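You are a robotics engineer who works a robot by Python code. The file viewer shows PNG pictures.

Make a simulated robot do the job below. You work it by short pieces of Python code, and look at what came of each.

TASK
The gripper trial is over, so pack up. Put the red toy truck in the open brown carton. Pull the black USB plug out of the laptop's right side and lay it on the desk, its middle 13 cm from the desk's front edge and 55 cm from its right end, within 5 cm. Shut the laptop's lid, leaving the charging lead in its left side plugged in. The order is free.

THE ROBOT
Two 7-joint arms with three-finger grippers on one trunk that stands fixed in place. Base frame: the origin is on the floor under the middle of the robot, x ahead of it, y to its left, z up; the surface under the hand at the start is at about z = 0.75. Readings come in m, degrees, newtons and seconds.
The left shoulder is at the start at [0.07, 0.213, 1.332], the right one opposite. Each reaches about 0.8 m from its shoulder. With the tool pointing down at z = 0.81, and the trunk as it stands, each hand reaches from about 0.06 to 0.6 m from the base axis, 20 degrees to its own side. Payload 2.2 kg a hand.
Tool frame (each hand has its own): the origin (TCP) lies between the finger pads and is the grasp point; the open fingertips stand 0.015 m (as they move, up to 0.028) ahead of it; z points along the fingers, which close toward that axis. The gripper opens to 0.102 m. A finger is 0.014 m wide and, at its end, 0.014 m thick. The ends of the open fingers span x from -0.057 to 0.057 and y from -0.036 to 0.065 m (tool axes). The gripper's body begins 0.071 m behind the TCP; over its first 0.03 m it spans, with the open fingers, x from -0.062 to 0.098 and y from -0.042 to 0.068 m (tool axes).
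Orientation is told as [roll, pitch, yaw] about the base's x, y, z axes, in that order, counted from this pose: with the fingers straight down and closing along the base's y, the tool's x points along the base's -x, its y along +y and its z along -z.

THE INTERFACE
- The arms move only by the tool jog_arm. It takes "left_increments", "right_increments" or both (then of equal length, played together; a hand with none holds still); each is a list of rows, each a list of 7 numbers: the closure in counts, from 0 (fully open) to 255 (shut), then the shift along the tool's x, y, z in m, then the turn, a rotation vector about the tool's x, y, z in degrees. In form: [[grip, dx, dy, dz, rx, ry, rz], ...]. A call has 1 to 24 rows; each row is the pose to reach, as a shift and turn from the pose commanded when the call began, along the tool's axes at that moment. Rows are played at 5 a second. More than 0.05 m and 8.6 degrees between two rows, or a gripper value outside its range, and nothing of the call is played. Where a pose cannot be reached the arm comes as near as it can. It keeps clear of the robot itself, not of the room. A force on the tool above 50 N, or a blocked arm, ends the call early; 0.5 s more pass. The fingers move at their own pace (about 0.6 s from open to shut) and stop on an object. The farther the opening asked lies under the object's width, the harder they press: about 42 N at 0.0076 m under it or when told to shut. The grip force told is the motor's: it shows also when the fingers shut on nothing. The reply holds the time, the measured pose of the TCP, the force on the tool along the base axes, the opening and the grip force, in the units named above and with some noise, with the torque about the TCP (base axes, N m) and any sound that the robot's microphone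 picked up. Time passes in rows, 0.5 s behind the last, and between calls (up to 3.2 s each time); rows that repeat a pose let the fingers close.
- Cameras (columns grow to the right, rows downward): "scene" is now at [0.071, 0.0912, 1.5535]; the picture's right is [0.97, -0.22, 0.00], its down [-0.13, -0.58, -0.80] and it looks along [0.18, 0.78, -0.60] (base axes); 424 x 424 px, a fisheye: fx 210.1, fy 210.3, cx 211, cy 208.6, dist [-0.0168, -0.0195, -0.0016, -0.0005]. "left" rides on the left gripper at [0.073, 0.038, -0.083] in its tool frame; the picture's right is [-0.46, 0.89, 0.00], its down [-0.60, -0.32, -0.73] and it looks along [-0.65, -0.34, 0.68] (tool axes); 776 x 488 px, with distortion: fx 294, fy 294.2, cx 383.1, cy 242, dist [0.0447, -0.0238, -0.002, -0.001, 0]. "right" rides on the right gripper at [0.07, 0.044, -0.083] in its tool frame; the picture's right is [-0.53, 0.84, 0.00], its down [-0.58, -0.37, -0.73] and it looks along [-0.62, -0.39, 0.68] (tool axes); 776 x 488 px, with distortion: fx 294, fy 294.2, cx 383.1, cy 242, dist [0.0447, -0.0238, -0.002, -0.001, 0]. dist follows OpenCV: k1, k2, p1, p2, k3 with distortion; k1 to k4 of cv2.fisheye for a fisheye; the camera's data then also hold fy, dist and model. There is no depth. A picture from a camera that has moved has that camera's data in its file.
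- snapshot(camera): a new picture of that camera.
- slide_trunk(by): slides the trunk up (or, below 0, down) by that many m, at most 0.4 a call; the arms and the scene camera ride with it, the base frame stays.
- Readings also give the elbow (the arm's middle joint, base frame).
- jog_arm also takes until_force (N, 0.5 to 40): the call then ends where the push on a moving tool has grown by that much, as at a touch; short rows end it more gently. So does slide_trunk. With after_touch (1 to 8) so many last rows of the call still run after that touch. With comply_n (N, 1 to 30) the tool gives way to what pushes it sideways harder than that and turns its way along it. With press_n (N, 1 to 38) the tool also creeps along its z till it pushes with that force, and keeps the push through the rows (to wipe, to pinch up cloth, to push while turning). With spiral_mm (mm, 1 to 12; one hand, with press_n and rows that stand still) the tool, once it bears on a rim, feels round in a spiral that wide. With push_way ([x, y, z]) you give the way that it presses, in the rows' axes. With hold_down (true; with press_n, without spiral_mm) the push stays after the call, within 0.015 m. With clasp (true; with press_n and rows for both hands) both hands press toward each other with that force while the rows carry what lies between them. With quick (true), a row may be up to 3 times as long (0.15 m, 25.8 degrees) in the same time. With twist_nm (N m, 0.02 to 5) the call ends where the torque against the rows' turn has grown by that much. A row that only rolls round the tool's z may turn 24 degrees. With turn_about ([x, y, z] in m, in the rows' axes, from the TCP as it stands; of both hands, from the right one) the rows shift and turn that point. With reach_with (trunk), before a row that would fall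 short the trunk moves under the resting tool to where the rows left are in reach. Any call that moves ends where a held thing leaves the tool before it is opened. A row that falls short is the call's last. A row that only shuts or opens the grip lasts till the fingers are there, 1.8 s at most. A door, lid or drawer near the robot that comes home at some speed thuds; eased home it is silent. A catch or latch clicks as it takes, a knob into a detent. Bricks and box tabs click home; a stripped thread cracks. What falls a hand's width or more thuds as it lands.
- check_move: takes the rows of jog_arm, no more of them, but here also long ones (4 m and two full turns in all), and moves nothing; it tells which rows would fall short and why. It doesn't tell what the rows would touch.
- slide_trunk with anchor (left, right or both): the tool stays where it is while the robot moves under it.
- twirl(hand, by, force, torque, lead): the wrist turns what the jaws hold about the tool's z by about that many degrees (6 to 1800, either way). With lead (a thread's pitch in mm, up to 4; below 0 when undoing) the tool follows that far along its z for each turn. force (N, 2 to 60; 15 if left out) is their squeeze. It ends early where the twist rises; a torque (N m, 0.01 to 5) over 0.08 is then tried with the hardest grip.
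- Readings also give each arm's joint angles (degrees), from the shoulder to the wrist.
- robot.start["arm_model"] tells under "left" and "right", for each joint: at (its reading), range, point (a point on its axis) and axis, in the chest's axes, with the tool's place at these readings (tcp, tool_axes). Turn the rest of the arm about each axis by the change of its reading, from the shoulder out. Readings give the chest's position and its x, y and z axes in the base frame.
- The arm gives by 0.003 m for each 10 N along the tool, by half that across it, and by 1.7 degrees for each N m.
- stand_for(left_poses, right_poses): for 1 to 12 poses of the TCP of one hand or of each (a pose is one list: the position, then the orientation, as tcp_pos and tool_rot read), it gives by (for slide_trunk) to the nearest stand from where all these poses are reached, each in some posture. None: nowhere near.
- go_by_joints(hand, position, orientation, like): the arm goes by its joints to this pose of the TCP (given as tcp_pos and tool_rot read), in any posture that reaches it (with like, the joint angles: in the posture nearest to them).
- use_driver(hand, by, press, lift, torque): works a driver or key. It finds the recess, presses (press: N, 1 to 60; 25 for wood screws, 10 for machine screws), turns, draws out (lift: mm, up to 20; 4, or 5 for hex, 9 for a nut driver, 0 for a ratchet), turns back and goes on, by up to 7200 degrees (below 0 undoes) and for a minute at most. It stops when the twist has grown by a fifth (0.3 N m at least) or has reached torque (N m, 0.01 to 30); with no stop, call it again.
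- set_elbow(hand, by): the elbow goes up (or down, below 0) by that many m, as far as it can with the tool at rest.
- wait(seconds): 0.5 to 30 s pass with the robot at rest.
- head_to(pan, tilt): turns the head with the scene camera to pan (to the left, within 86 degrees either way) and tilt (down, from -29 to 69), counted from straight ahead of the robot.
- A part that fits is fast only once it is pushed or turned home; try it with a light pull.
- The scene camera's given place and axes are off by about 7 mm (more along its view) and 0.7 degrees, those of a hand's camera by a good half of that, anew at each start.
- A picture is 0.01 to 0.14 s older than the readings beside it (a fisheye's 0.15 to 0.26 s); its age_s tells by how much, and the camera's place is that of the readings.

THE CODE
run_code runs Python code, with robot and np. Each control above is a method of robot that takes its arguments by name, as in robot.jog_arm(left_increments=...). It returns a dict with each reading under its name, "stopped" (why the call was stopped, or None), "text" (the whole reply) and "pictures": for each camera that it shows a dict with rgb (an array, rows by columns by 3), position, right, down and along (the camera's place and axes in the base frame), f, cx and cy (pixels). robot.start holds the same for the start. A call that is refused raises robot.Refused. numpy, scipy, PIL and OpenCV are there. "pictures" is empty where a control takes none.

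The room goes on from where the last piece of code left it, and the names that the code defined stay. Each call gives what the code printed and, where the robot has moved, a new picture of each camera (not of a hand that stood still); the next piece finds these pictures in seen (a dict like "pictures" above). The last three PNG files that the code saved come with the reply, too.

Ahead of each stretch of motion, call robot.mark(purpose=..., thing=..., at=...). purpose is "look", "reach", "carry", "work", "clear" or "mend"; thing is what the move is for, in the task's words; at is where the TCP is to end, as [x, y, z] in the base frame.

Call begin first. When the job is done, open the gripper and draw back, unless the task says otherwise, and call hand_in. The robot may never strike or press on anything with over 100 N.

Request:
begin()

```text
The code runs in /workdir/runs/start0.
time_s: 0.0
left_tcp_pos: [0.299, 0.4062, 1.1669]
left_tool_rot: [0.0, -0.1, 0.0]
left_force: [0.6, 0.0, 0.5]
left_ft_torque: [0.01, 0.0, -0.01]
left_width: 0.1003
left_gripper_force: 0.1
left_joint angles: [31.2, 112.4, -33.6, 128.9, 104.7, -77.9, 25.3]
left_elbow: [0.0388, 0.4986, 1.4325]
right_tcp_pos: [0.4114, 0.0485, 1.1995]
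right_tool_rot: [0.0, 0.0, 0.0]
right_force: [-0.2, -0.2, 0.0]
right_ft_torque: [0.03, -0.03, -0.03]
right_width: 0.1
right_gripper_force: 0.1
right_joint angles: [106.1, 8.0, -93.1, 94.3, -74.2, 88.0, -94.4]
right_elbow: [0.362, -0.2257, 1.4151]
trunk travel left (down, up): [-0.87, 0.07]
chest position: [-0.0004, 0.0006, 1.3327]
chest axes: [[1.0, 0.0, 0.0], [0.0, 1.0, 0.0], [0.0, 0.0, 1.0]]
head pan, tilt: [77.1, 36.8]
at 0 s; pictures: scene, right, left
```

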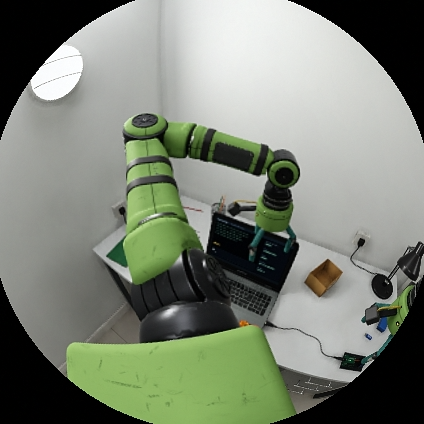

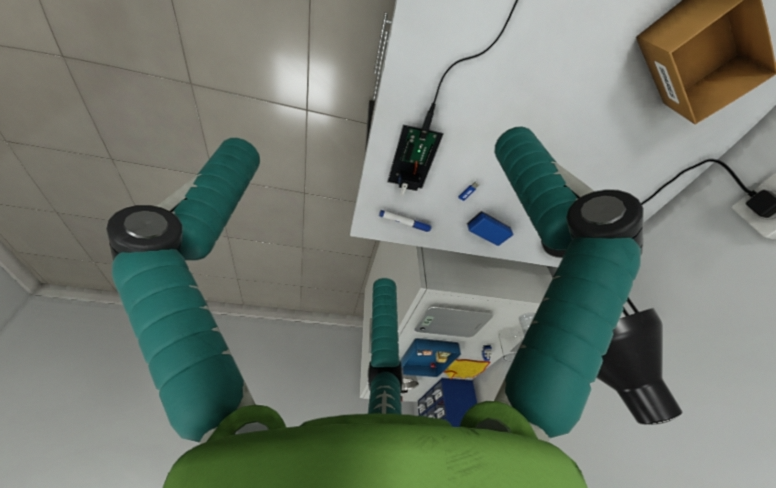

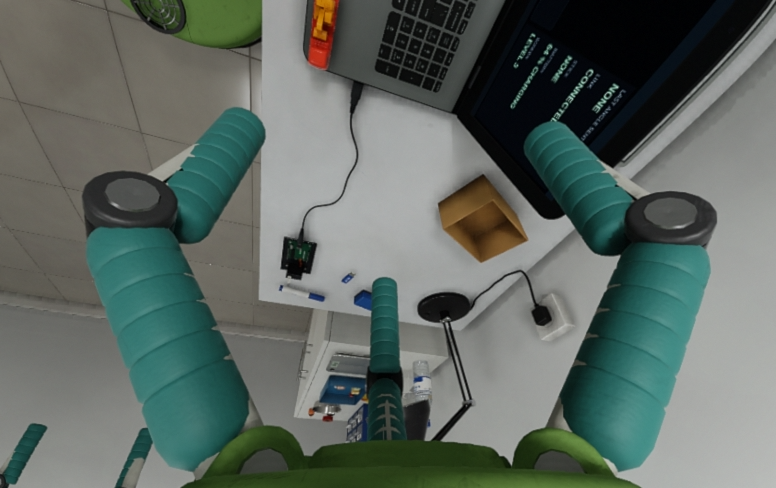

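```python
import cv2, numpy as np, json
from PIL import Image
from scipy.spatial.transform import Rotation as Rot
S=robot.start
print(S.keys())
for k,v in S['pictures'].items():
    print(k,{a:(b if a!='rgb' else b.shape) for a,b in v.items()})
print(S['arm_model'])
def save(p,name,scale=2,crop=None):
    im=p['rgb'] if isinstance(p,dict) else p
    if crop: im=im[crop[1]:crop[3],crop[0]:crop[2]]
    im=cv2.resize(np.ascontiguousarray(im),None,fx=scale,fy=scale,interpolation=cv2.INTER_CUBIC)
    Image.fromarray(im).save(name)
save(S['pictures']['scene'],'a.png',3)
save(S['pictures']['left'],'b.png',2)
save(S['pictures']['right'],'c.png',2)
print([m for m in dir(robot) if not m.startswith('_')])
```

```text
dict_keys(['stopped', 'text', 'time_s', 'left_tcp_pos', 'left_tool_rot', 'left_force', 'left_ft_torque', 'left_width', 'left_gripper_force', 'left_joint angles', 'left_elbow', 'right_tcp_pos', 'right_tool_rot', 'right_force', 'right_ft_torque', 'right_width', 'right_gripper_force', 'right_joint angles', 'right_elbow', 'trunk travel left (down, up)', 'chest position', 'chest axes', 'head pan, tilt', 'pictures', 'arm_model'])
scene {'position': array([0.071 , 0.0912, 1.5535]), 'right': array([ 0.9746, -0.2238,  0.    ]), 'down': array([-0.1341, -0.5837, -0.8008]), 'along': array([ 0.1793,  0.7805, -0.5989]), 'f': 210.1, 'cx': 211.0, 'cy': 208.6, 'fy': 210.3, 'dist': array([-0.0168, -0.0195, -0.0016, -0.0005]), 'model': 'fisheye', 'age_s': 0.189, 'rgb': (424, 424, 3)}
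right {'position': array([0.3399, 0.0939, 1.2806]), 'right': array([0.5343, 0.8453, 0.0023]), 'down': array([ 0.5765, -0.3664,  0.7304]), 'along': array([ 0.6182, -0.3889, -0.683 ]), 'f': 294.0, 'cx': 383.1, 'cy': 242.0, 'fy': 294.2, 'dist': array([ 0.0447, -0.0238, -0.002 , -0.001 ,  0.    ]), 'model': 'radial', 'age_s': 0.037, 'rgb': (488, 776, 3)}
left {'position': array([0.2243, 0.4437, 1.2471]), 'right': array([4.639e-01, 8.859e-01, 2.000e-04]), 'down': array([ 0.6044, -0.3167,  0.731 ]), 'along': array([ 0.6476, -0.339 , -0.6824]), 'f': 294.0, 'cx': 383.1, 'cy': 242.0, 'fy': 294.2, 'dist': array([ 0.0447, -0.0238, -0.002 , -0.001 ,  0.    ]), 'model': 'radial', 'age_s': 0.05, 'rgb': (488, 776, 3)}
{'left': {'at': [31.21, 112.36, -33.61, 128.89, 104.73, -77.91, 25.25], 'range': [[-66.0, 170.0], [-23.0, 147.0], [-147.0, 147.0], [2.0, 144.0], [-164.0, 164.0], [-115.0, 115.0], [-172.0, 172.0]], 'point': [[0.07, 0.1462, 0.0], [0.07, 0.2133, 0.0], [0.0522, 0.297, 0.0294], [0.0386, 0.4983, 0.0979], [0.1307, 0.4856, 0.0865], [0.2982, 0.4067, 0.0469], [0.2982, 0.4068, -0.0081]], 'axis': [[0.0, -1.0, 0.0], [0.8552, 0.0, 0.5182], [0.1971, -0.9248, -0.3253], [-0.0743, 0.3168, -0.9456], [-0.8847, 0.4167, 0.2091], [-0.4262, -0.9046, -0.0006], [-0.0006, -0.0003, 1.0]], 'slides': [False, False, False, False, False, False, False], 'tcp': [0.2983, 0.4068, -0.1666], 'tool_axes': [[-1.0, -0.0004, -0.0006], [-0.0004, 1.0, 0.0003], [0.0006, 0.0003, -1.0]]}, 'right': {'at': [106.08, 8.04, -93.09, 94.34, -74.21, 88.03, -94.37], 'range': [[-66.0, 170.0], [-23.0, 147.0], [-147.0, 147.0], [2.0, 144.0], [-164.0, 164.0], [-115.0, 115.0], [-172.0, 172.0]], 'point': [[0.07, -0.1462, 0.0], [0.07, -0.2133, 0.0], [0.1561, -0.2259, 0.0248], [0.3612, -0.227, 0.0823], [0.3957, -0.1401, 0.0871], [0.4102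, 0.0485, 0.0807], [0.4102, 0.0486, 0.0257]], 'axis': [[0.0, -1.0, 0.0], [0.2769, 0.0, -0.9609], [0.9515, -0.1398, 0.2742], [-0.2693, 0.0533, 0.9616], [0.0767, 0.9965, -0.0338], [-0.9971, 0.0767, -0.0005], [0.0006, 0.0006, -1.0]], 'slides': [False, False, False, False, False, False, False], 'tcp': [0.4103, 0.0487, -0.1328], 'tool_axes': [[-1.0, 0.0005, -0.0006], [0.0005, 1.0, 0.0006], [0.0006, 0.0006, -1.0]]}}
['Refused', 'start']
at 0 s; pictures: a.png, b.png, c.png
```

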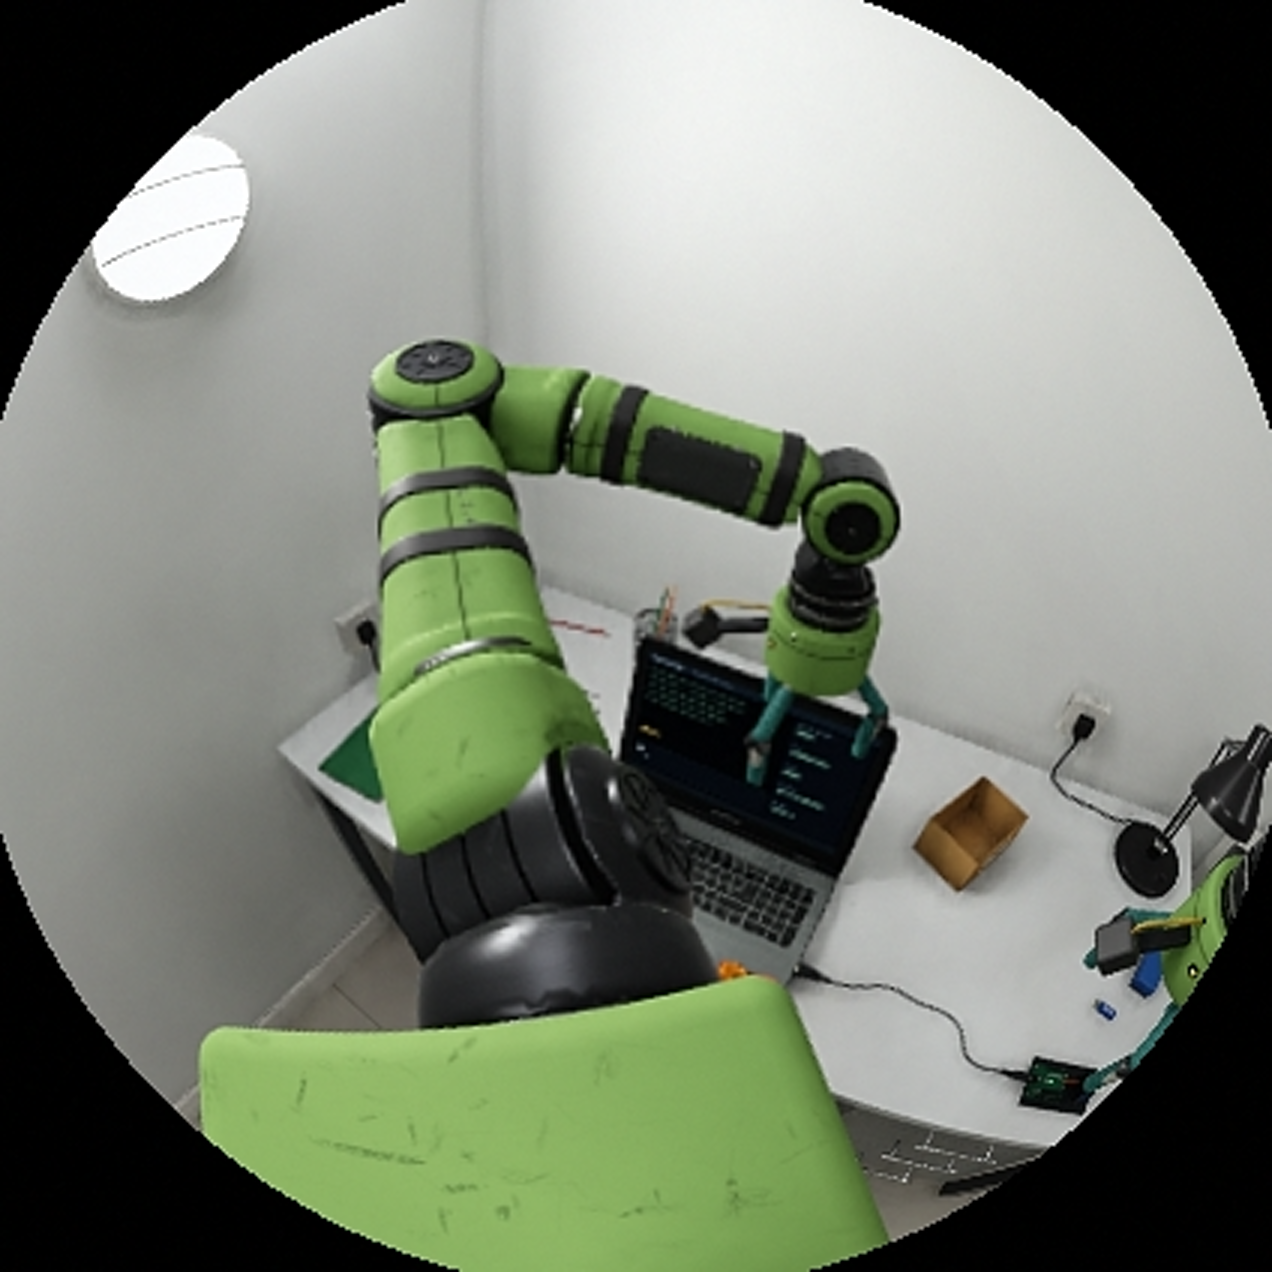

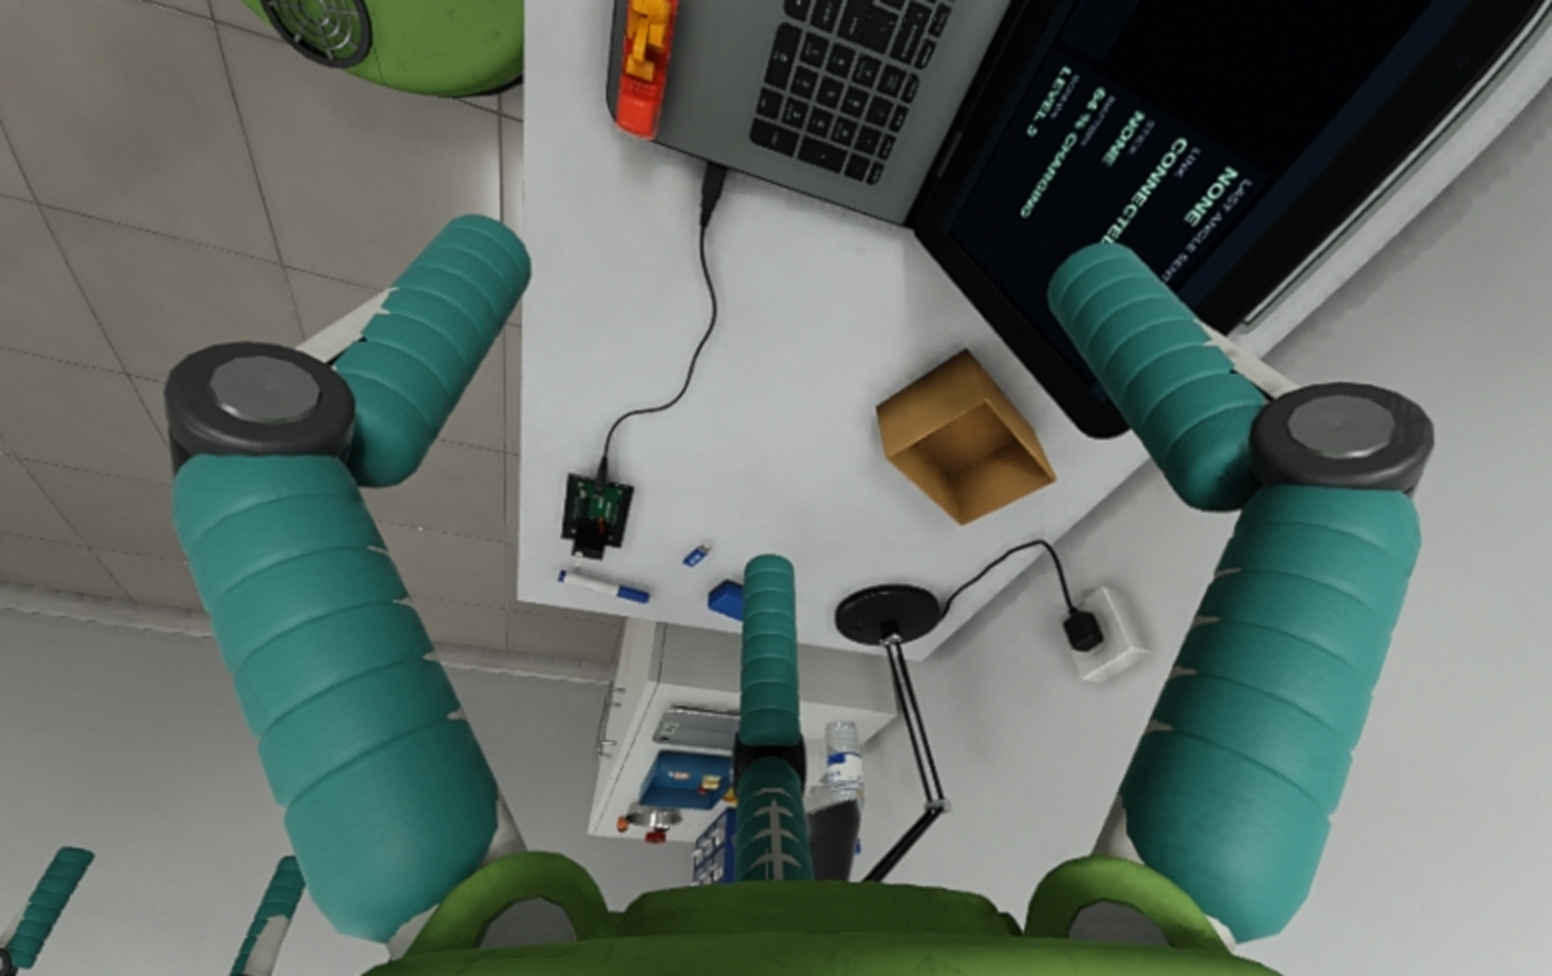

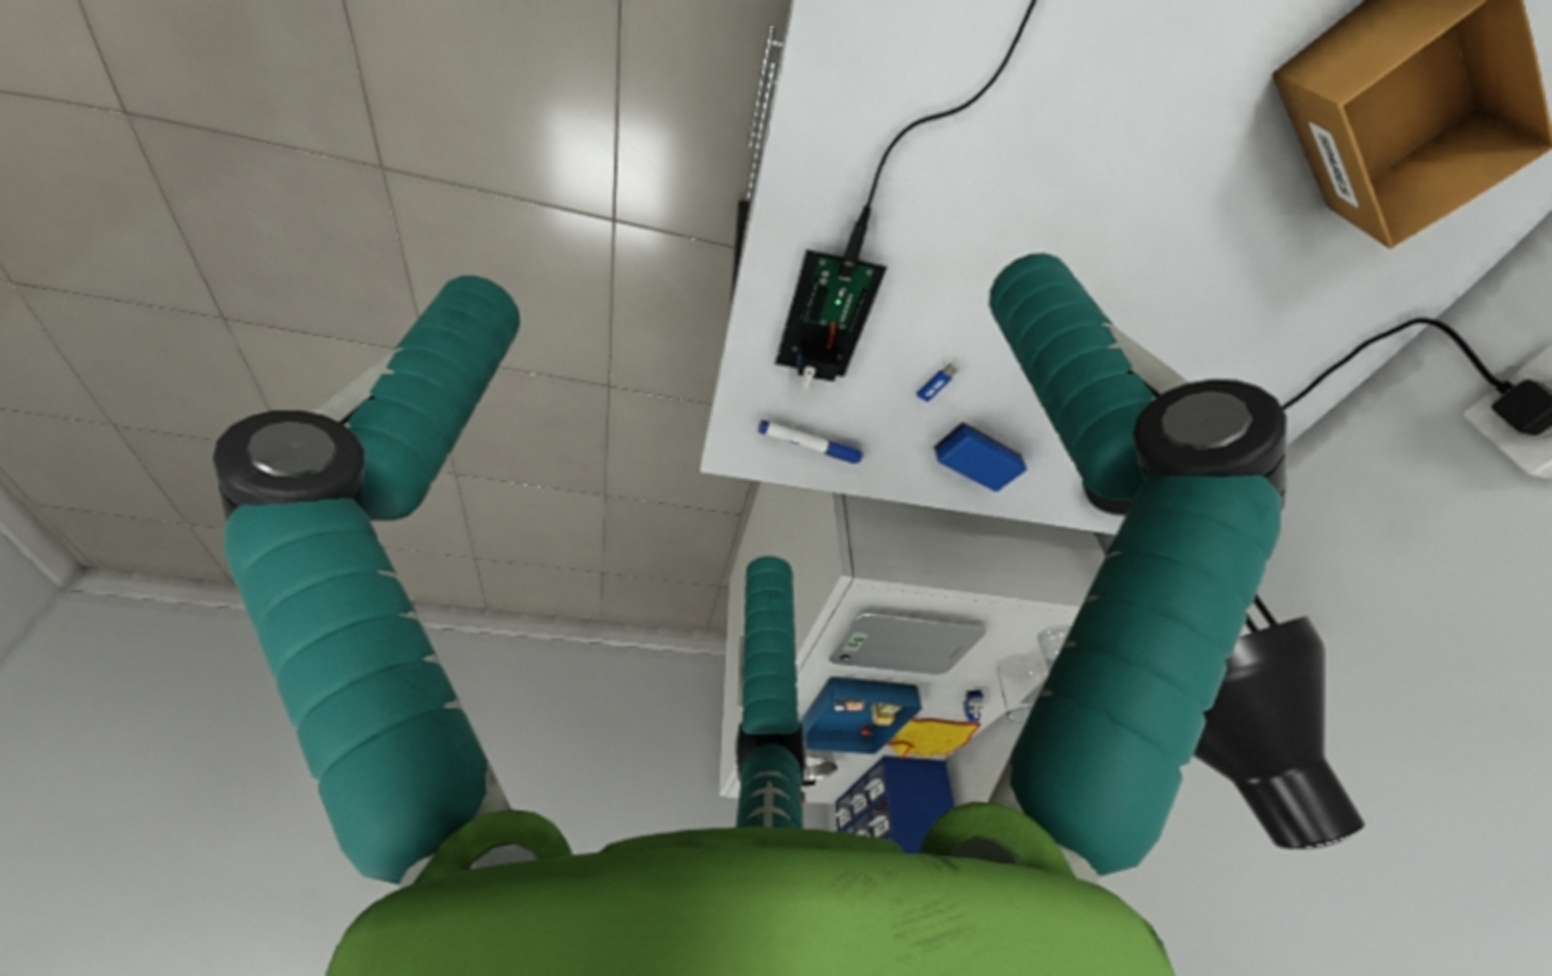

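```python
def KD(p):
    return np.array([[p['f'],0,p['cx']],[0,p.get('fy',p['f']),p['cy']],[0,0,1.]]),np.array(p['dist'],float)
def Rc(p):
    R=np.array([p['right'],p['down'],p['along']],float).T
    u,s,vt=np.linalg.svd(R); return u@vt
def ray(p,u,v):
    K,D=KD(p); pt=np.array([[[u,v]]],float)
    if p['model']=='fisheye':
        x=(u-K[0,2])/K[0,0]; y=(v-K[1,2])/K[1,1]; td=np.hypot(x,y); t=td
        for i in range(30):
            t=t-(t*(1+D[0]*t**2+D[1]*t**4+D[2]*t**6+D[3]*t**8)-td)/(1+3*D[0]*t**2+5*D[1]*t**4+7*D[2]*t**6+9*D[3]*t**8)
        d=np.array([np.sin(t)*x/max(td,1e-9),np.sin(t)*y/max(td,1e-9),np.cos(t)])
    else:
        q=cv2.undistortPointsIter(pt,K,D,None,None,(3,100,1e-9))[0,0]; d=np.array([q[0],q[1],1.])
    d=Rc(p)@d; return np.array(p['position'],float),d/np.linalg.norm(d)
def onz(p,u,v,z):
    o,d=ray(p,u,v); return o+d*(z-o[2])/d[2]
def proj(p,X):
    K,D=KD(p); X=np.atleast_2d(np.array(X,float)); c=(X-p['position'])@Rc(p)
    if p['model']=='fisheye':
        r=np.hypot(c[:,0],c[:,1]); t=np.arctan2(r,c[:,2]); td=t*(1+D[0]*t**2+D[1]*t**4+D[2]*t**6+D[3]*t**8)
        return np.c_[K[0,0]*td*c[:,0]/r+K[0,2],K[1,1]*td*c[:,1]/r+K[1,2]]
    return cv2.projectPoints(c,np.zeros(3),np.zeros(3),K,D)[0][:,0]
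def tri(*obs):
    A=np.zeros((3,3));b=np.zeros(3);rs=[]
    for p,u,v in obs:
        o,d=ray(p,u,v);M=np.eye(3)-np.outer(d,d);A+=M;b+=M@o;rs.append((o,M))
    X=np.linalg.solve(A,b)
    return X.round(4),[round(float(np.linalg.norm(M@(X-o))),4) for o,M in rs]
np.set_printoptions(precision=4,suppress=True)
P0=S['pictures'];sc,L,R=P0['scene'],P0['left'],P0['right']
def h(x,s): return (x+0.5)/s-0.5
def o(p,u,v,s,c=(0,0)): return (p,h(u,s)+c[0],h(v,s)+c[1])
print('desk corner',tri(o(L,518,599,2),o(R,701,471,2)))
print('stick',tri(o(L,697,555,2),o(R,937,382,2),o(sc,1104,1009,3)))
print('board plug',tri(o(L,604,458,2),o(R,867,207,2),o(sc,1000,1073,3)))
print('board c',tri(o(L,633,486,2),o(R,885,267,2)))
print('carton top',tri(o(L,963,524,2),o(R,1392,246,2)),tri(o(L,1055,479,2),o(R,1551,146,2)),tri(o(L,886,458,2),o(R,1342,104,2)))
print('carton bottom',tri(o(L,876,408,2),o(R,1274,75,2)))
print('plug',tri(o(L,716,167,2),o(sc,799,968,3)),tri(o(L,704,226,2),o(sc,828,980,3)))
print('hinge',tri(o(L,908,227,2),o(sc,836,878,3)))
for n,(p,u,v) in dict(e1=o(L,523,0,2),e2=o(L,522,200,2),e3=o(L,518,599,2),r1=o(R,791,0,2),r2=o(R,701,471,2),r3=o(R,1115,534,2),l3=o(L,920,660,2),s1=o(sc,279,749,3),s2=o(sc,835,1095,3),s3=o(sc,1050,1146,3)).items():
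    print(n,onz(p,u,v,0.75))
```

```text
desk corner (array([ 0.7511, -0.2663,  0.7497]), [0.0021, 0.0021])
stick (array([0.7704, 0.0489, 0.7612]), [0.0019, 0.0074, 0.0073])
board plug (array([0.5563, 0.0623, 0.7673]), [0.0013, 0.0073, 0.0073])
board c (array([0.6274, 0.0451, 0.7455]), [0.0017, 0.0017])
carton top (array([0.7928, 0.3992, 0.8189]), [0.0008, 0.0008]) (array([0.7647, 0.5025, 0.8173]), [0.0009, 0.0009]) (array([0.6482, 0.3573, 0.8223]), [0.0004, 0.0004])
carton bottom (array([0.65  , 0.3569, 0.7424]), [0.0001, 0.0001])
plug (array([0.3477, 0.3368, 0.7792]), [0.0018, 0.0018]) (array([0.3786, 0.3065, 0.78  ]), [0.0025, 0.0025])
hinge (array([0.4471, 0.4477, 0.7921]), [0.0032, 0.0032])
e1 [0.2147 0.2703 0.75  ]
e2 [0.3068 0.1777 0.75  ]
e3 [ 0.748  -0.2651  0.75  ]
r1 [0.4136 0.069  0.75  ]
r2 [ 0.7533 -0.266   0.75  ]
r3 [1.1778 0.1587 0.75  ]
l3 [1.2373 0.2266 0.75  ]
s1 [-0.4275  0.9134  0.75  ]
s2 [0.3373 0.1511 0.75  ]
s3 [ 0.5904 -0.0971  0.75  ]
at 0 s; pictures: none, as the robot has not moved
```

```python
ea=np.array([1,-1,0])/np.sqrt(2); eb=np.array([1,1,0])/np.sqrt(2); ez=np.array([0,0,1.])
Dm=np.array([ea,eb,ez]).T
def W(a,b,z): return Dm@np.array([a,b,z],float)
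def Dk(X): return np.array(X)@Dm
def rect(p,z,ar,br,res=0.0005,name=None,grid=0.05):
    A=np.arange(ar[0],ar[1],res);B=np.arange(br[1],br[0],-res)
    aa,bb=np.meshgrid(A,B);X=np.c_[aa.ravel(),bb.ravel(),np.full(aa.size,z)]@Dm.T
    K,D=KD(p);c=(X-p['position'])@Rc(p)
    if p['model']=='fisheye': uv=proj(p,X)
    else:
        x=c[:,0]/c[:,2];y=c[:,1]/c[:,2];r2=x*x+y*y;k=1+D[0]*r2+D[1]*r2*r2
        uv=np.c_[K[0,0]*(x*k+2*D[2]*x*y+D[3]*(r2+2*x*x))+K[0,2],K[1,1]*(y*k+D[2]*(r2+2*y*y)+2*D[3]*x*y)+K[1,2]]
        uv[(c[:,2]<=0)|(r2>3)]=-10
    m=uv.reshape(aa.shape+(2,)).astype(np.float32)
    im=cv2.remap(np.ascontiguousarray(p['rgb']),m[...,0],m[...,1],cv2.INTER_CUBIC)
    if grid:
        ov=im.copy()
        for g in np.arange(np.ceil(ar[0]/grid)*grid,ar[1],grid):
            x=int(round((g-ar[0])/res));cv2.line(ov,(x,0),(x,im.shape[0]),(255,0,255),1);cv2.putText(im,'%.2f'%g,(x+2,14),0,0.45,(255,255,0),1);cv2.putText(ov,'%.2f'%g,(x+2,14),0,0.45,(255,255,0),1)
        for g in np.arange(np.ceil(br[0]/grid)*grid,br[1],grid):
            y=int(round((br[1]-g)/res));cv2.line(ov,(0,y),(im.shape[1],y),(255,0,255),1);cv2.putText(im,'%.2f'%g,(2,y-2),0,0.45,(255,255,0),1);cv2.putText(ov,'%.2f'%g,(2,y-2),0,0.45,(255,255,0),1)
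        im=cv2.addWeighted(im,0.65,ov,0.35,0)
    if name: Image.fromarray(im).save(name)
    return im
robot.mark(purpose='look',thing='red toy truck and laptop',at=list(S['left_tcp_pos']))
r=robot.head_to(pan=25,tilt=55)
print(r['text'])
s1=robot.snapshot(camera='scene')['pictures']['scene']
print({a:b for a,b in s1.items() if a!='rgb'})
save(s1,'a.png',3)
rect(L,0.77,(-0.2,0.4),(0.3,0.95),0.0006,'b.png');
```

```text
time_s: 1.6
left_tcp_pos: [0.299, 0.4062, 1.1668]
left_tool_rot: [0.0, -0.1, 0.0]
left_force: [0.6, -0.7, 0.3]
left_ft_torque: [0.0, -0.01, 0.01]
left_width: 0.1003
left_gripper_force: 0.0
left_joint angles: [31.2, 112.4, -33.6, 128.9, 104.7, -77.9, 25.3]
left_elbow: [0.0388, 0.4986, 1.4325]
right_tcp_pos: [0.4114, 0.0486, 1.1995]
right_tool_rot: [0.0, 0.0, 0.0]
right_force: [0.2, -0.3, 0.6]
right_ft_torque: [-0.01, 0.0, -0.01]
right_width: 0.1
right_gripper_force: 0.1
right_joint angles: [106.1, 8.0, -93.1, 94.3, -74.2, 88.0, -94.4]
right_elbow: [0.362, -0.2257, 1.4151]
trunk travel left (down, up): [-0.87, 0.07]
chest position: [-0.0004, 0.0006, 1.3327]
chest axes: [[1.0, 0.0, 0.0], [0.0, 1.0, 0.0], [0.0, 0.0, 1.0]]
head pan, tilt: [25.1, 55.0]
{'position': array([0.1196, 0.0325, 1.5262]), 'right': array([ 0.4238, -0.9058,  0.    ]), 'down': array([-0.7422, -0.3473, -0.5732]), 'along': array([ 0.5192,  0.2429, -0.8194]), 'f': 210.1, 'cx': 211.0, 'cy': 208.6, 'fy': 210.3, 'dist': array([-0.0168, -0.0195, -0.0016, -0.0005]), 'model': 'fisheye', 'age_s': 0.195}
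at 2 s; pictures: scene, a.png, b.png
```

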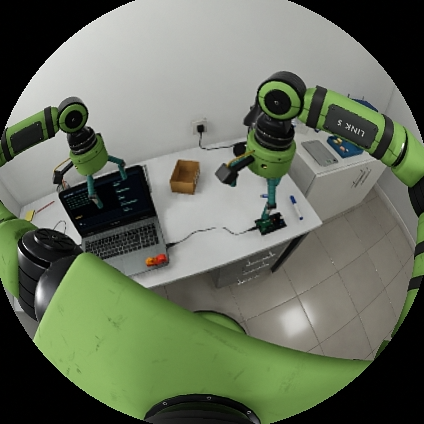

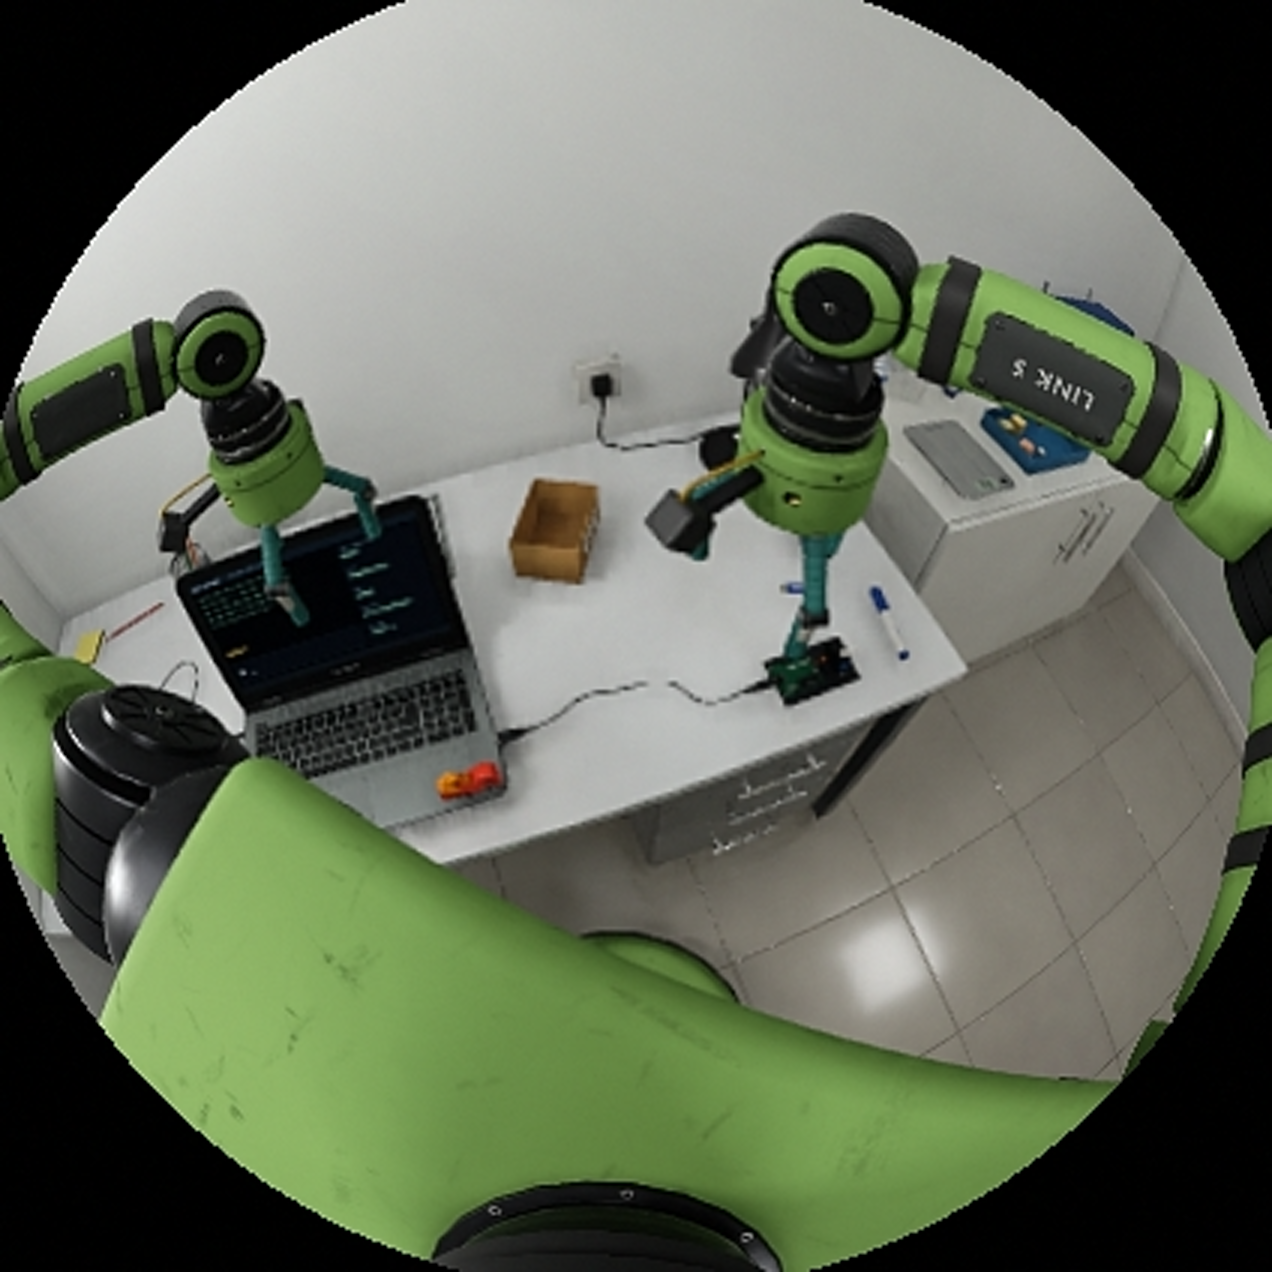

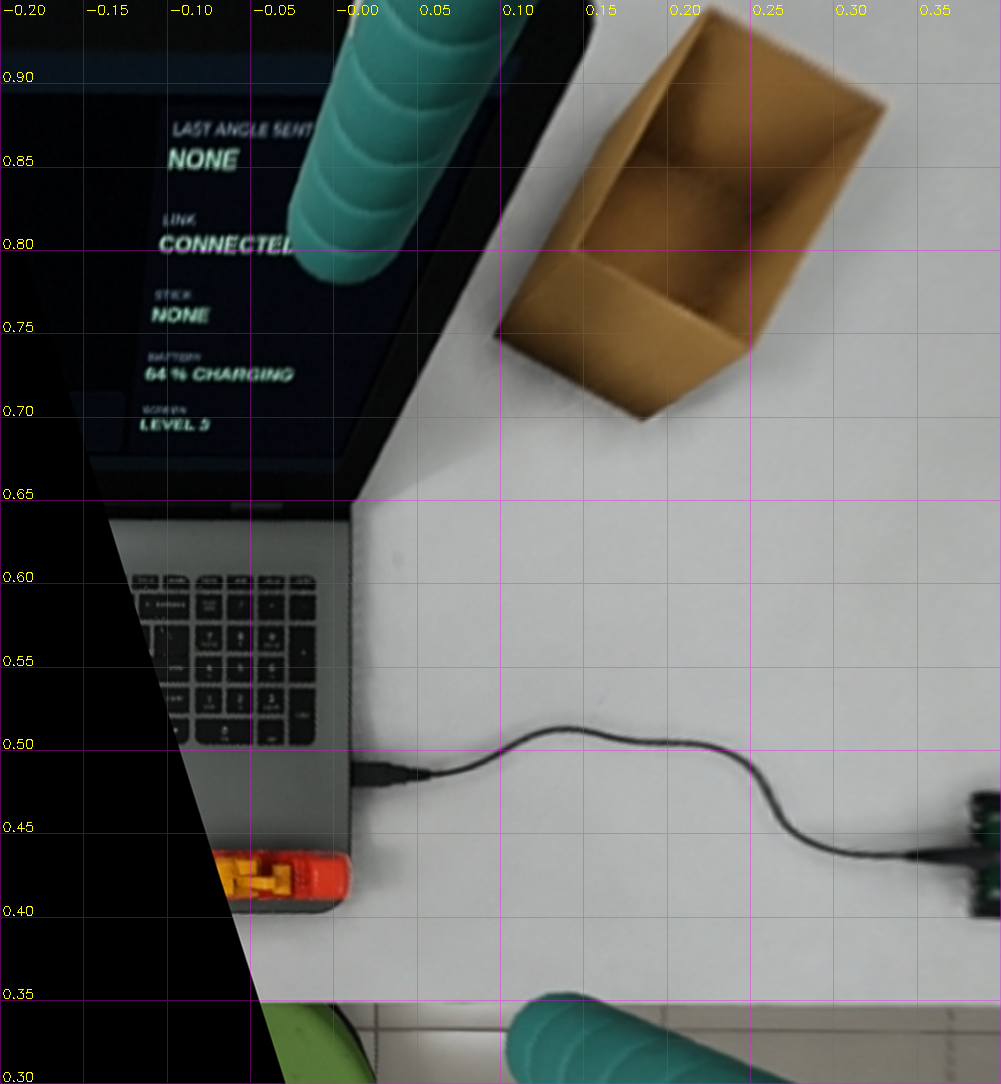

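```python
R0=np.diag([-1.,1,-1])
def rpy2R(r): return Rot.from_euler('xyz',r,degrees=True).as_matrix()@R0
def R2rpy(R): return Rot.from_matrix(R@R0.T).as_euler('xyz',degrees=True)
def Ry(yaw,tilt=0,roll=0): return rpy2R([roll,-tilt,yaw])   # tilt>0: fingers point toward the yaw heading
print(Ry(16,28)[:,2])
def T(*obs):
    X,e=tri(*obs); return Dk(X),e
print('lid TR',T(o(L,1095,437,2),o(s1,428,495,3),o(sc,897,738,3)))
print('lid TL',T(o(s1,175,582,3),o(sc,641,637,3)))
print('hinge R',T(o(L,908,227,2),o(s1,472,647,3)))
print('desk c',T(o(L,518,599,2),o(R,701,471,2),o(s1,968,669,3)))
print('carton',T(o(L,963,524,2),o(R,1392,246,2),o(s1,599,484,3)),T(o(L,1055,479,2),o(R,1551,146,2),o(s1,535,479,3)),T(o(L,886,458,2),o(R,1342,104,2),o(s1,585,549,3)),T(o(L,986,400,2),o(s1,510,541,3)))
rect(s1,0.77,(-0.6,0.8),(0.25,1.1),0.001,'a.png');
print(robot.stand_for(left_poses=[[0.70,0.428,0.79,0,-28,16],[0.70,0.428,0.88,0,-28,16]]))
print(robot.stand_for(left_poses=[list(W(-0.045,0.43,0.81))+[0,-15,-45],[0.70,0.428,0.88,0,-28,16]]))
print(robot.stand_for(left_poses=[list(W(-0.045,0.43,0.81))+[0,-15,-45],[0.70,0.428,0.79,0,-30,16]]))
```

```text
[ 0.4513  0.1294 -0.8829]
lid TR (array([0.0047, 0.7179, 1.005 ]), [0.0049, 0.0098, 0.0068])
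lid TL (array([-0.4229,  0.7961,  0.944 ]), [0.0058, 0.0058])
hinge R (array([0.0062, 0.6396, 0.7842]), [0.002, 0.002])
desk c (array([0.7023, 0.3469, 0.7648]), [0.0066, 0.0042, 0.0075])
carton (array([0.2735, 0.8422, 0.8266]), [0.0038, 0.0072, 0.0107]) (array([0.1802, 0.8944, 0.8255]), [0.0039, 0.0079, 0.0116]) (array([0.2052, 0.7128, 0.8276]), [0.0042, 0.0052, 0.0092]) (array([0.1011, 0.7558, 0.8466]), [0.006, 0.006])
{'stopped': None, 'text': 'by: None', 'by': None, 'pictures': {}}
{'stopped': None, 'text': 'by: None', 'by': None, 'pictures': {}}
{'stopped': None, 'text': 'by: None', 'by': None, 'pictures': {}}
at 2 s; pictures: scene, a.png
```

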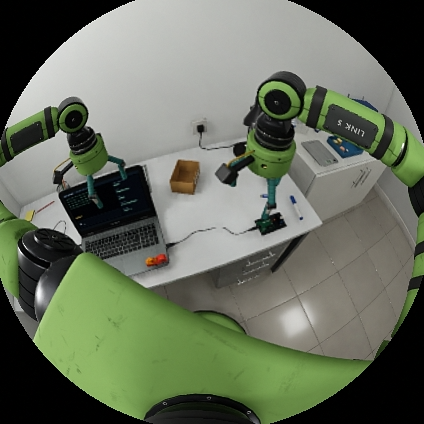

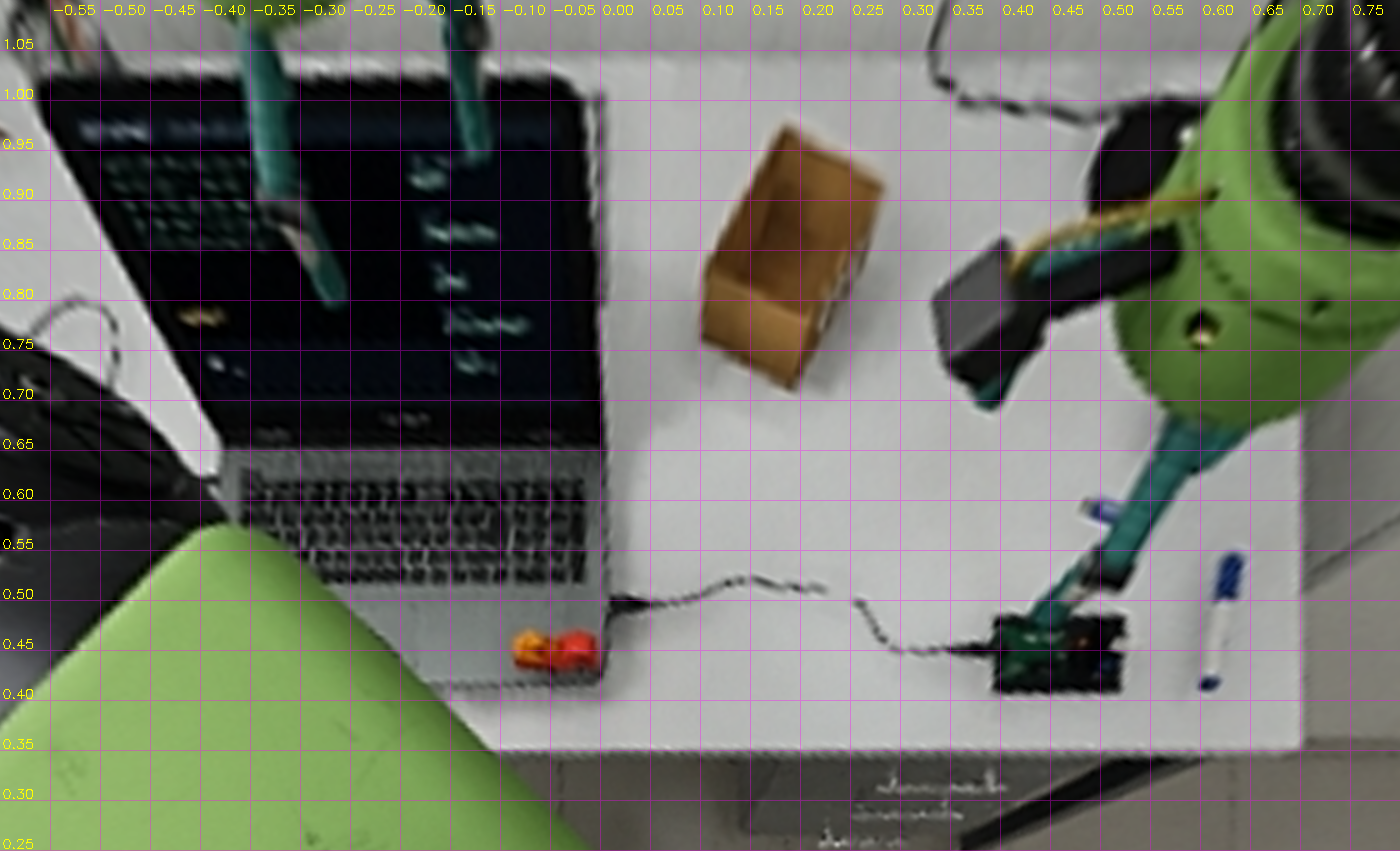

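```python
AM=S['arm_model']
def fk(hand,q,pts=False):
    m=AM[hand];Rr=np.eye(3);t=np.zeros(3);P=[]
    for i in range(7):
        p=np.array(m['point'][i]);ax=np.array(m['axis'][i]);ax=ax/np.linalg.norm(ax)
        P.append(Rr@p+t)
        Ri=Rot.from_rotvec(ax*np.radians(q[i]-m['at'][i])).as_matrix()
        t=Rr@(p-Ri@p)+t;Rr=Rr@Ri
    X=Rr@np.array(m['tcp'])+t;A=Rr@np.array(m['tool_axes']).T
    return (X,A,P) if pts else (X,A)
for e in [2,10,15,20,30,40,50,128.9,140,144]:
    q=list(AM['left']['at']);q[3]=e;X,A,P=fk('left',q,True);print(e,np.linalg.norm(P[5]-P[1]))
for t in [20,25,30,33,36,40,45,50]:
    print(t,[robot.stand_for(left_poses=[[x,0.428,0.79,0,-t,16]])['by'] for x in (0.66,0.68,0.70)])
print(robot.stand_for(left_poses=[list(W(-0.045,0.43,0.81))+[0,-15,-45]]))
```

```text
2 0.5810214660452916
10 0.5829093873904413
15 0.5826494717564424
20 0.5812821816134761
30 0.5752380508995909
40 0.5648232183525839
50 0.5501173554318235
128.9 0.3027410812820483
140 0.253316927993238
144 0.23492222882682315
20 [None, None, None]
25 [-0.3, None, None]
30 [-0.3, -0.3, None]
33 [-0.3, -0.3, -0.3]
36 [-0.3, -0.3, -0.3]
40 [-0.4, -0.4, -0.4]
45 [-0.4, -0.4, -0.4]
50 [-0.4, -0.4, -0.4]
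{'stopped': None, 'text': 'by: 0.0', 'by': 0.0, 'pictures': {}}
at 2 s; pictures: scene
```

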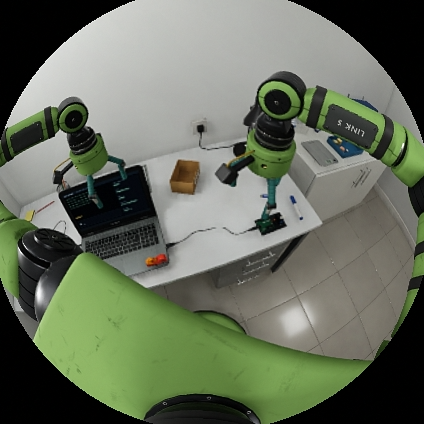

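```python
last=r
def pose(hand,rr=None):
    rr=rr or last
    return np.array(rr[hand+'_tcp_pos'],float),rpy2R(rr[hand+'_tool_rot'])
def row(p0,R0_,p,R_,g):
    return [float(g)]+list(map(float,R0_.T@(np.array(p)-p0)))+list(map(float,Rot.from_matrix(R0_.T@R_).as_rotvec(degrees=True)))
p0,Rr0=pose('left')
for dz in (0.2,0.27):
  for t in (22,26,30,34):
    c=robot.check_move(left_increments=[row(p0,Rr0,[0.70,0.428,0.79+dz],Ry(16,t),0)])
    print(dz,t,c['text'])
```

```text
0.2 22 left hand would fall short: row 1 (row 1: the arm is stretched; short by 0.026 m and 1.0 degrees; no clear posture reaches the last pose from here; it does with the tool turned by [8.0, -29.0, 0.0] degrees about the base axes; with reach_with the robot looks for a place from which the rows are in reach)
0.2 26 left hand would fall short: row 1 (row 1: the arm is stretched; short by 0.013 m and 1.0 degrees; the last pose is in reach with the trunk moved by -0.05 m; with reach_with the robot looks for a place from which the rows are in reach)
0.2 30 every row is in reach
0.2 34 every row is in reach
0.27 22 left hand would fall short: row 1 (row 1: the arm is stretched; short by 0.011 m and 1.0 degrees; no clear posture reaches the last pose from here; it does with the tool turned by [8.0, -29.0, 0.0] degrees about the base axes; with reach_with the robot looks for a place from which the rows are in reach)
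0.27 26 every row is in reach
0.27 30 every row is in reach
0.27 34 every row is in reach
at 2 s; pictures: scene
```

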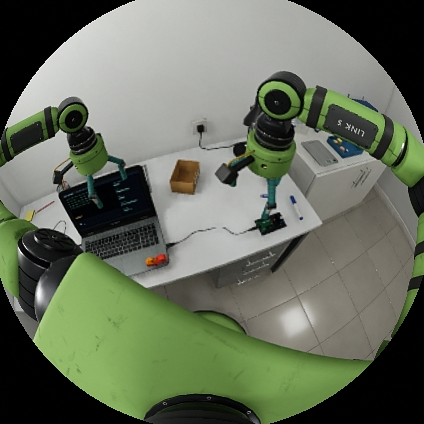

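```python
for dz in (0.18,0.2,0.22):
  for t in (0,15,22):
    rows=[row(p0,Rr0,W(-0.04,0.43,0.80+dz)-Ry(-45,t)[:,2]*s,Ry(-45,t),0) for s in (0.09,0.05,0)]
    c=robot.check_move(left_increments=rows)
    print(dz,t,c['text'])
for yaw in (-45,135,15,75,-105):
    rows=[row(p0,Rr0,W(0.035,0.485,0.78+0.2+s),Ry(yaw,0),0) for s in (0.09,0.05,0)]
    print(yaw,robot.check_move(left_increments=rows)['text'])
```

```text
0.18 0 every row is in reach
0.18 15 every row is in reach
0.18 22 every row is in reach
0.2 0 every row is in reach
0.2 15 every row is in reach
0.2 22 every row is in reach
0.22 0 every row is in reach
0.22 15 left hand would fall short: row 1 (row 1: joint 4 at its end (1 is at the shoulder); short by 0.008 m and 3.0 degrees; another posture of the arm reaches the last pose; with reach_with the robot looks for a place from which the rows are in reach)
0.22 22 every row is in reach
-45 every row is in reach
135 left hand would fall short: row 2, 3 (row 2: joint 2, 7 at its end (1 is at the shoulder); short by 0.011 m and 1.0 degrees; another posture of the arm reaches the last pose; with reach_with the robot looks for a place from which the rows are in reach)
15 every row is in reach
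75 every row is in reach
-105 every row is in reach
at 2 s; pictures: scene
```

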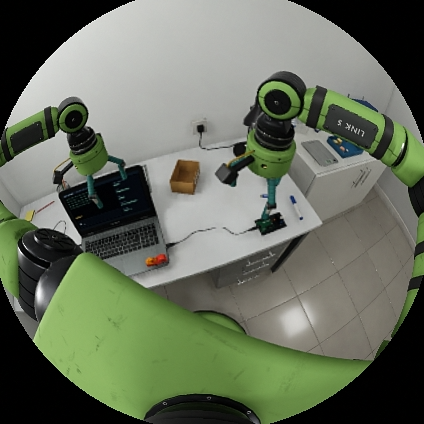

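```python
def brief(r,hand='left'):
    print('t',r['time_s'],'stopped',r['stopped'],'| desk',Dk(r[hand+'_tcp_pos']),'rot',r[hand+'_tool_rot'],'F(desk)',Dk(r[hand+'_force']).round(1),'T',r[hand+'_ft_torque'],'w',r[hand+'_width'],'gf',r[hand+'_gripper_force'],'q',r[hand+'_joint angles'],'elbow',Dk(r[hand+'_elbow']),'chest',r['chest position'])
    for l in r['text'].split('\n'):
        if not l.startswith(('time_s','left_','right_','trunk','chest','head')): print('   >>',l)
robot.mark(purpose='reach',thing='red toy truck',at=list(W(-0.04,0.425,0.80)))
last=robot.slide_trunk(by=-0.2);brief(last)
L1=robot.snapshot(camera='left')['pictures']['left'];R1=robot.snapshot(camera='right')['pictures']['right'];s2=robot.snapshot(camera='scene')['pictures']['scene']
save(s2,'a.png',3);save(L1,'b.png',2);save(R1,'c.png',2)
```

```text
t 4.7 stopped None | desk [-0.0764  0.4974  0.9658] rot [0.0, -0.2, 0.0] F(desk) [ 0.4  1.2 -0.5] T [-0.02, 0.0, 0.0] w 0.1003 gf 0.1 q [31.3, 112.4, -33.5, 128.9, 104.9, -78.0, 25.3] elbow [-0.3257  0.376   1.2319] chest [-0.0003, 0.0, 1.131]
at 5 s; pictures: scene, right, left, a.png, b.png, c.png
```

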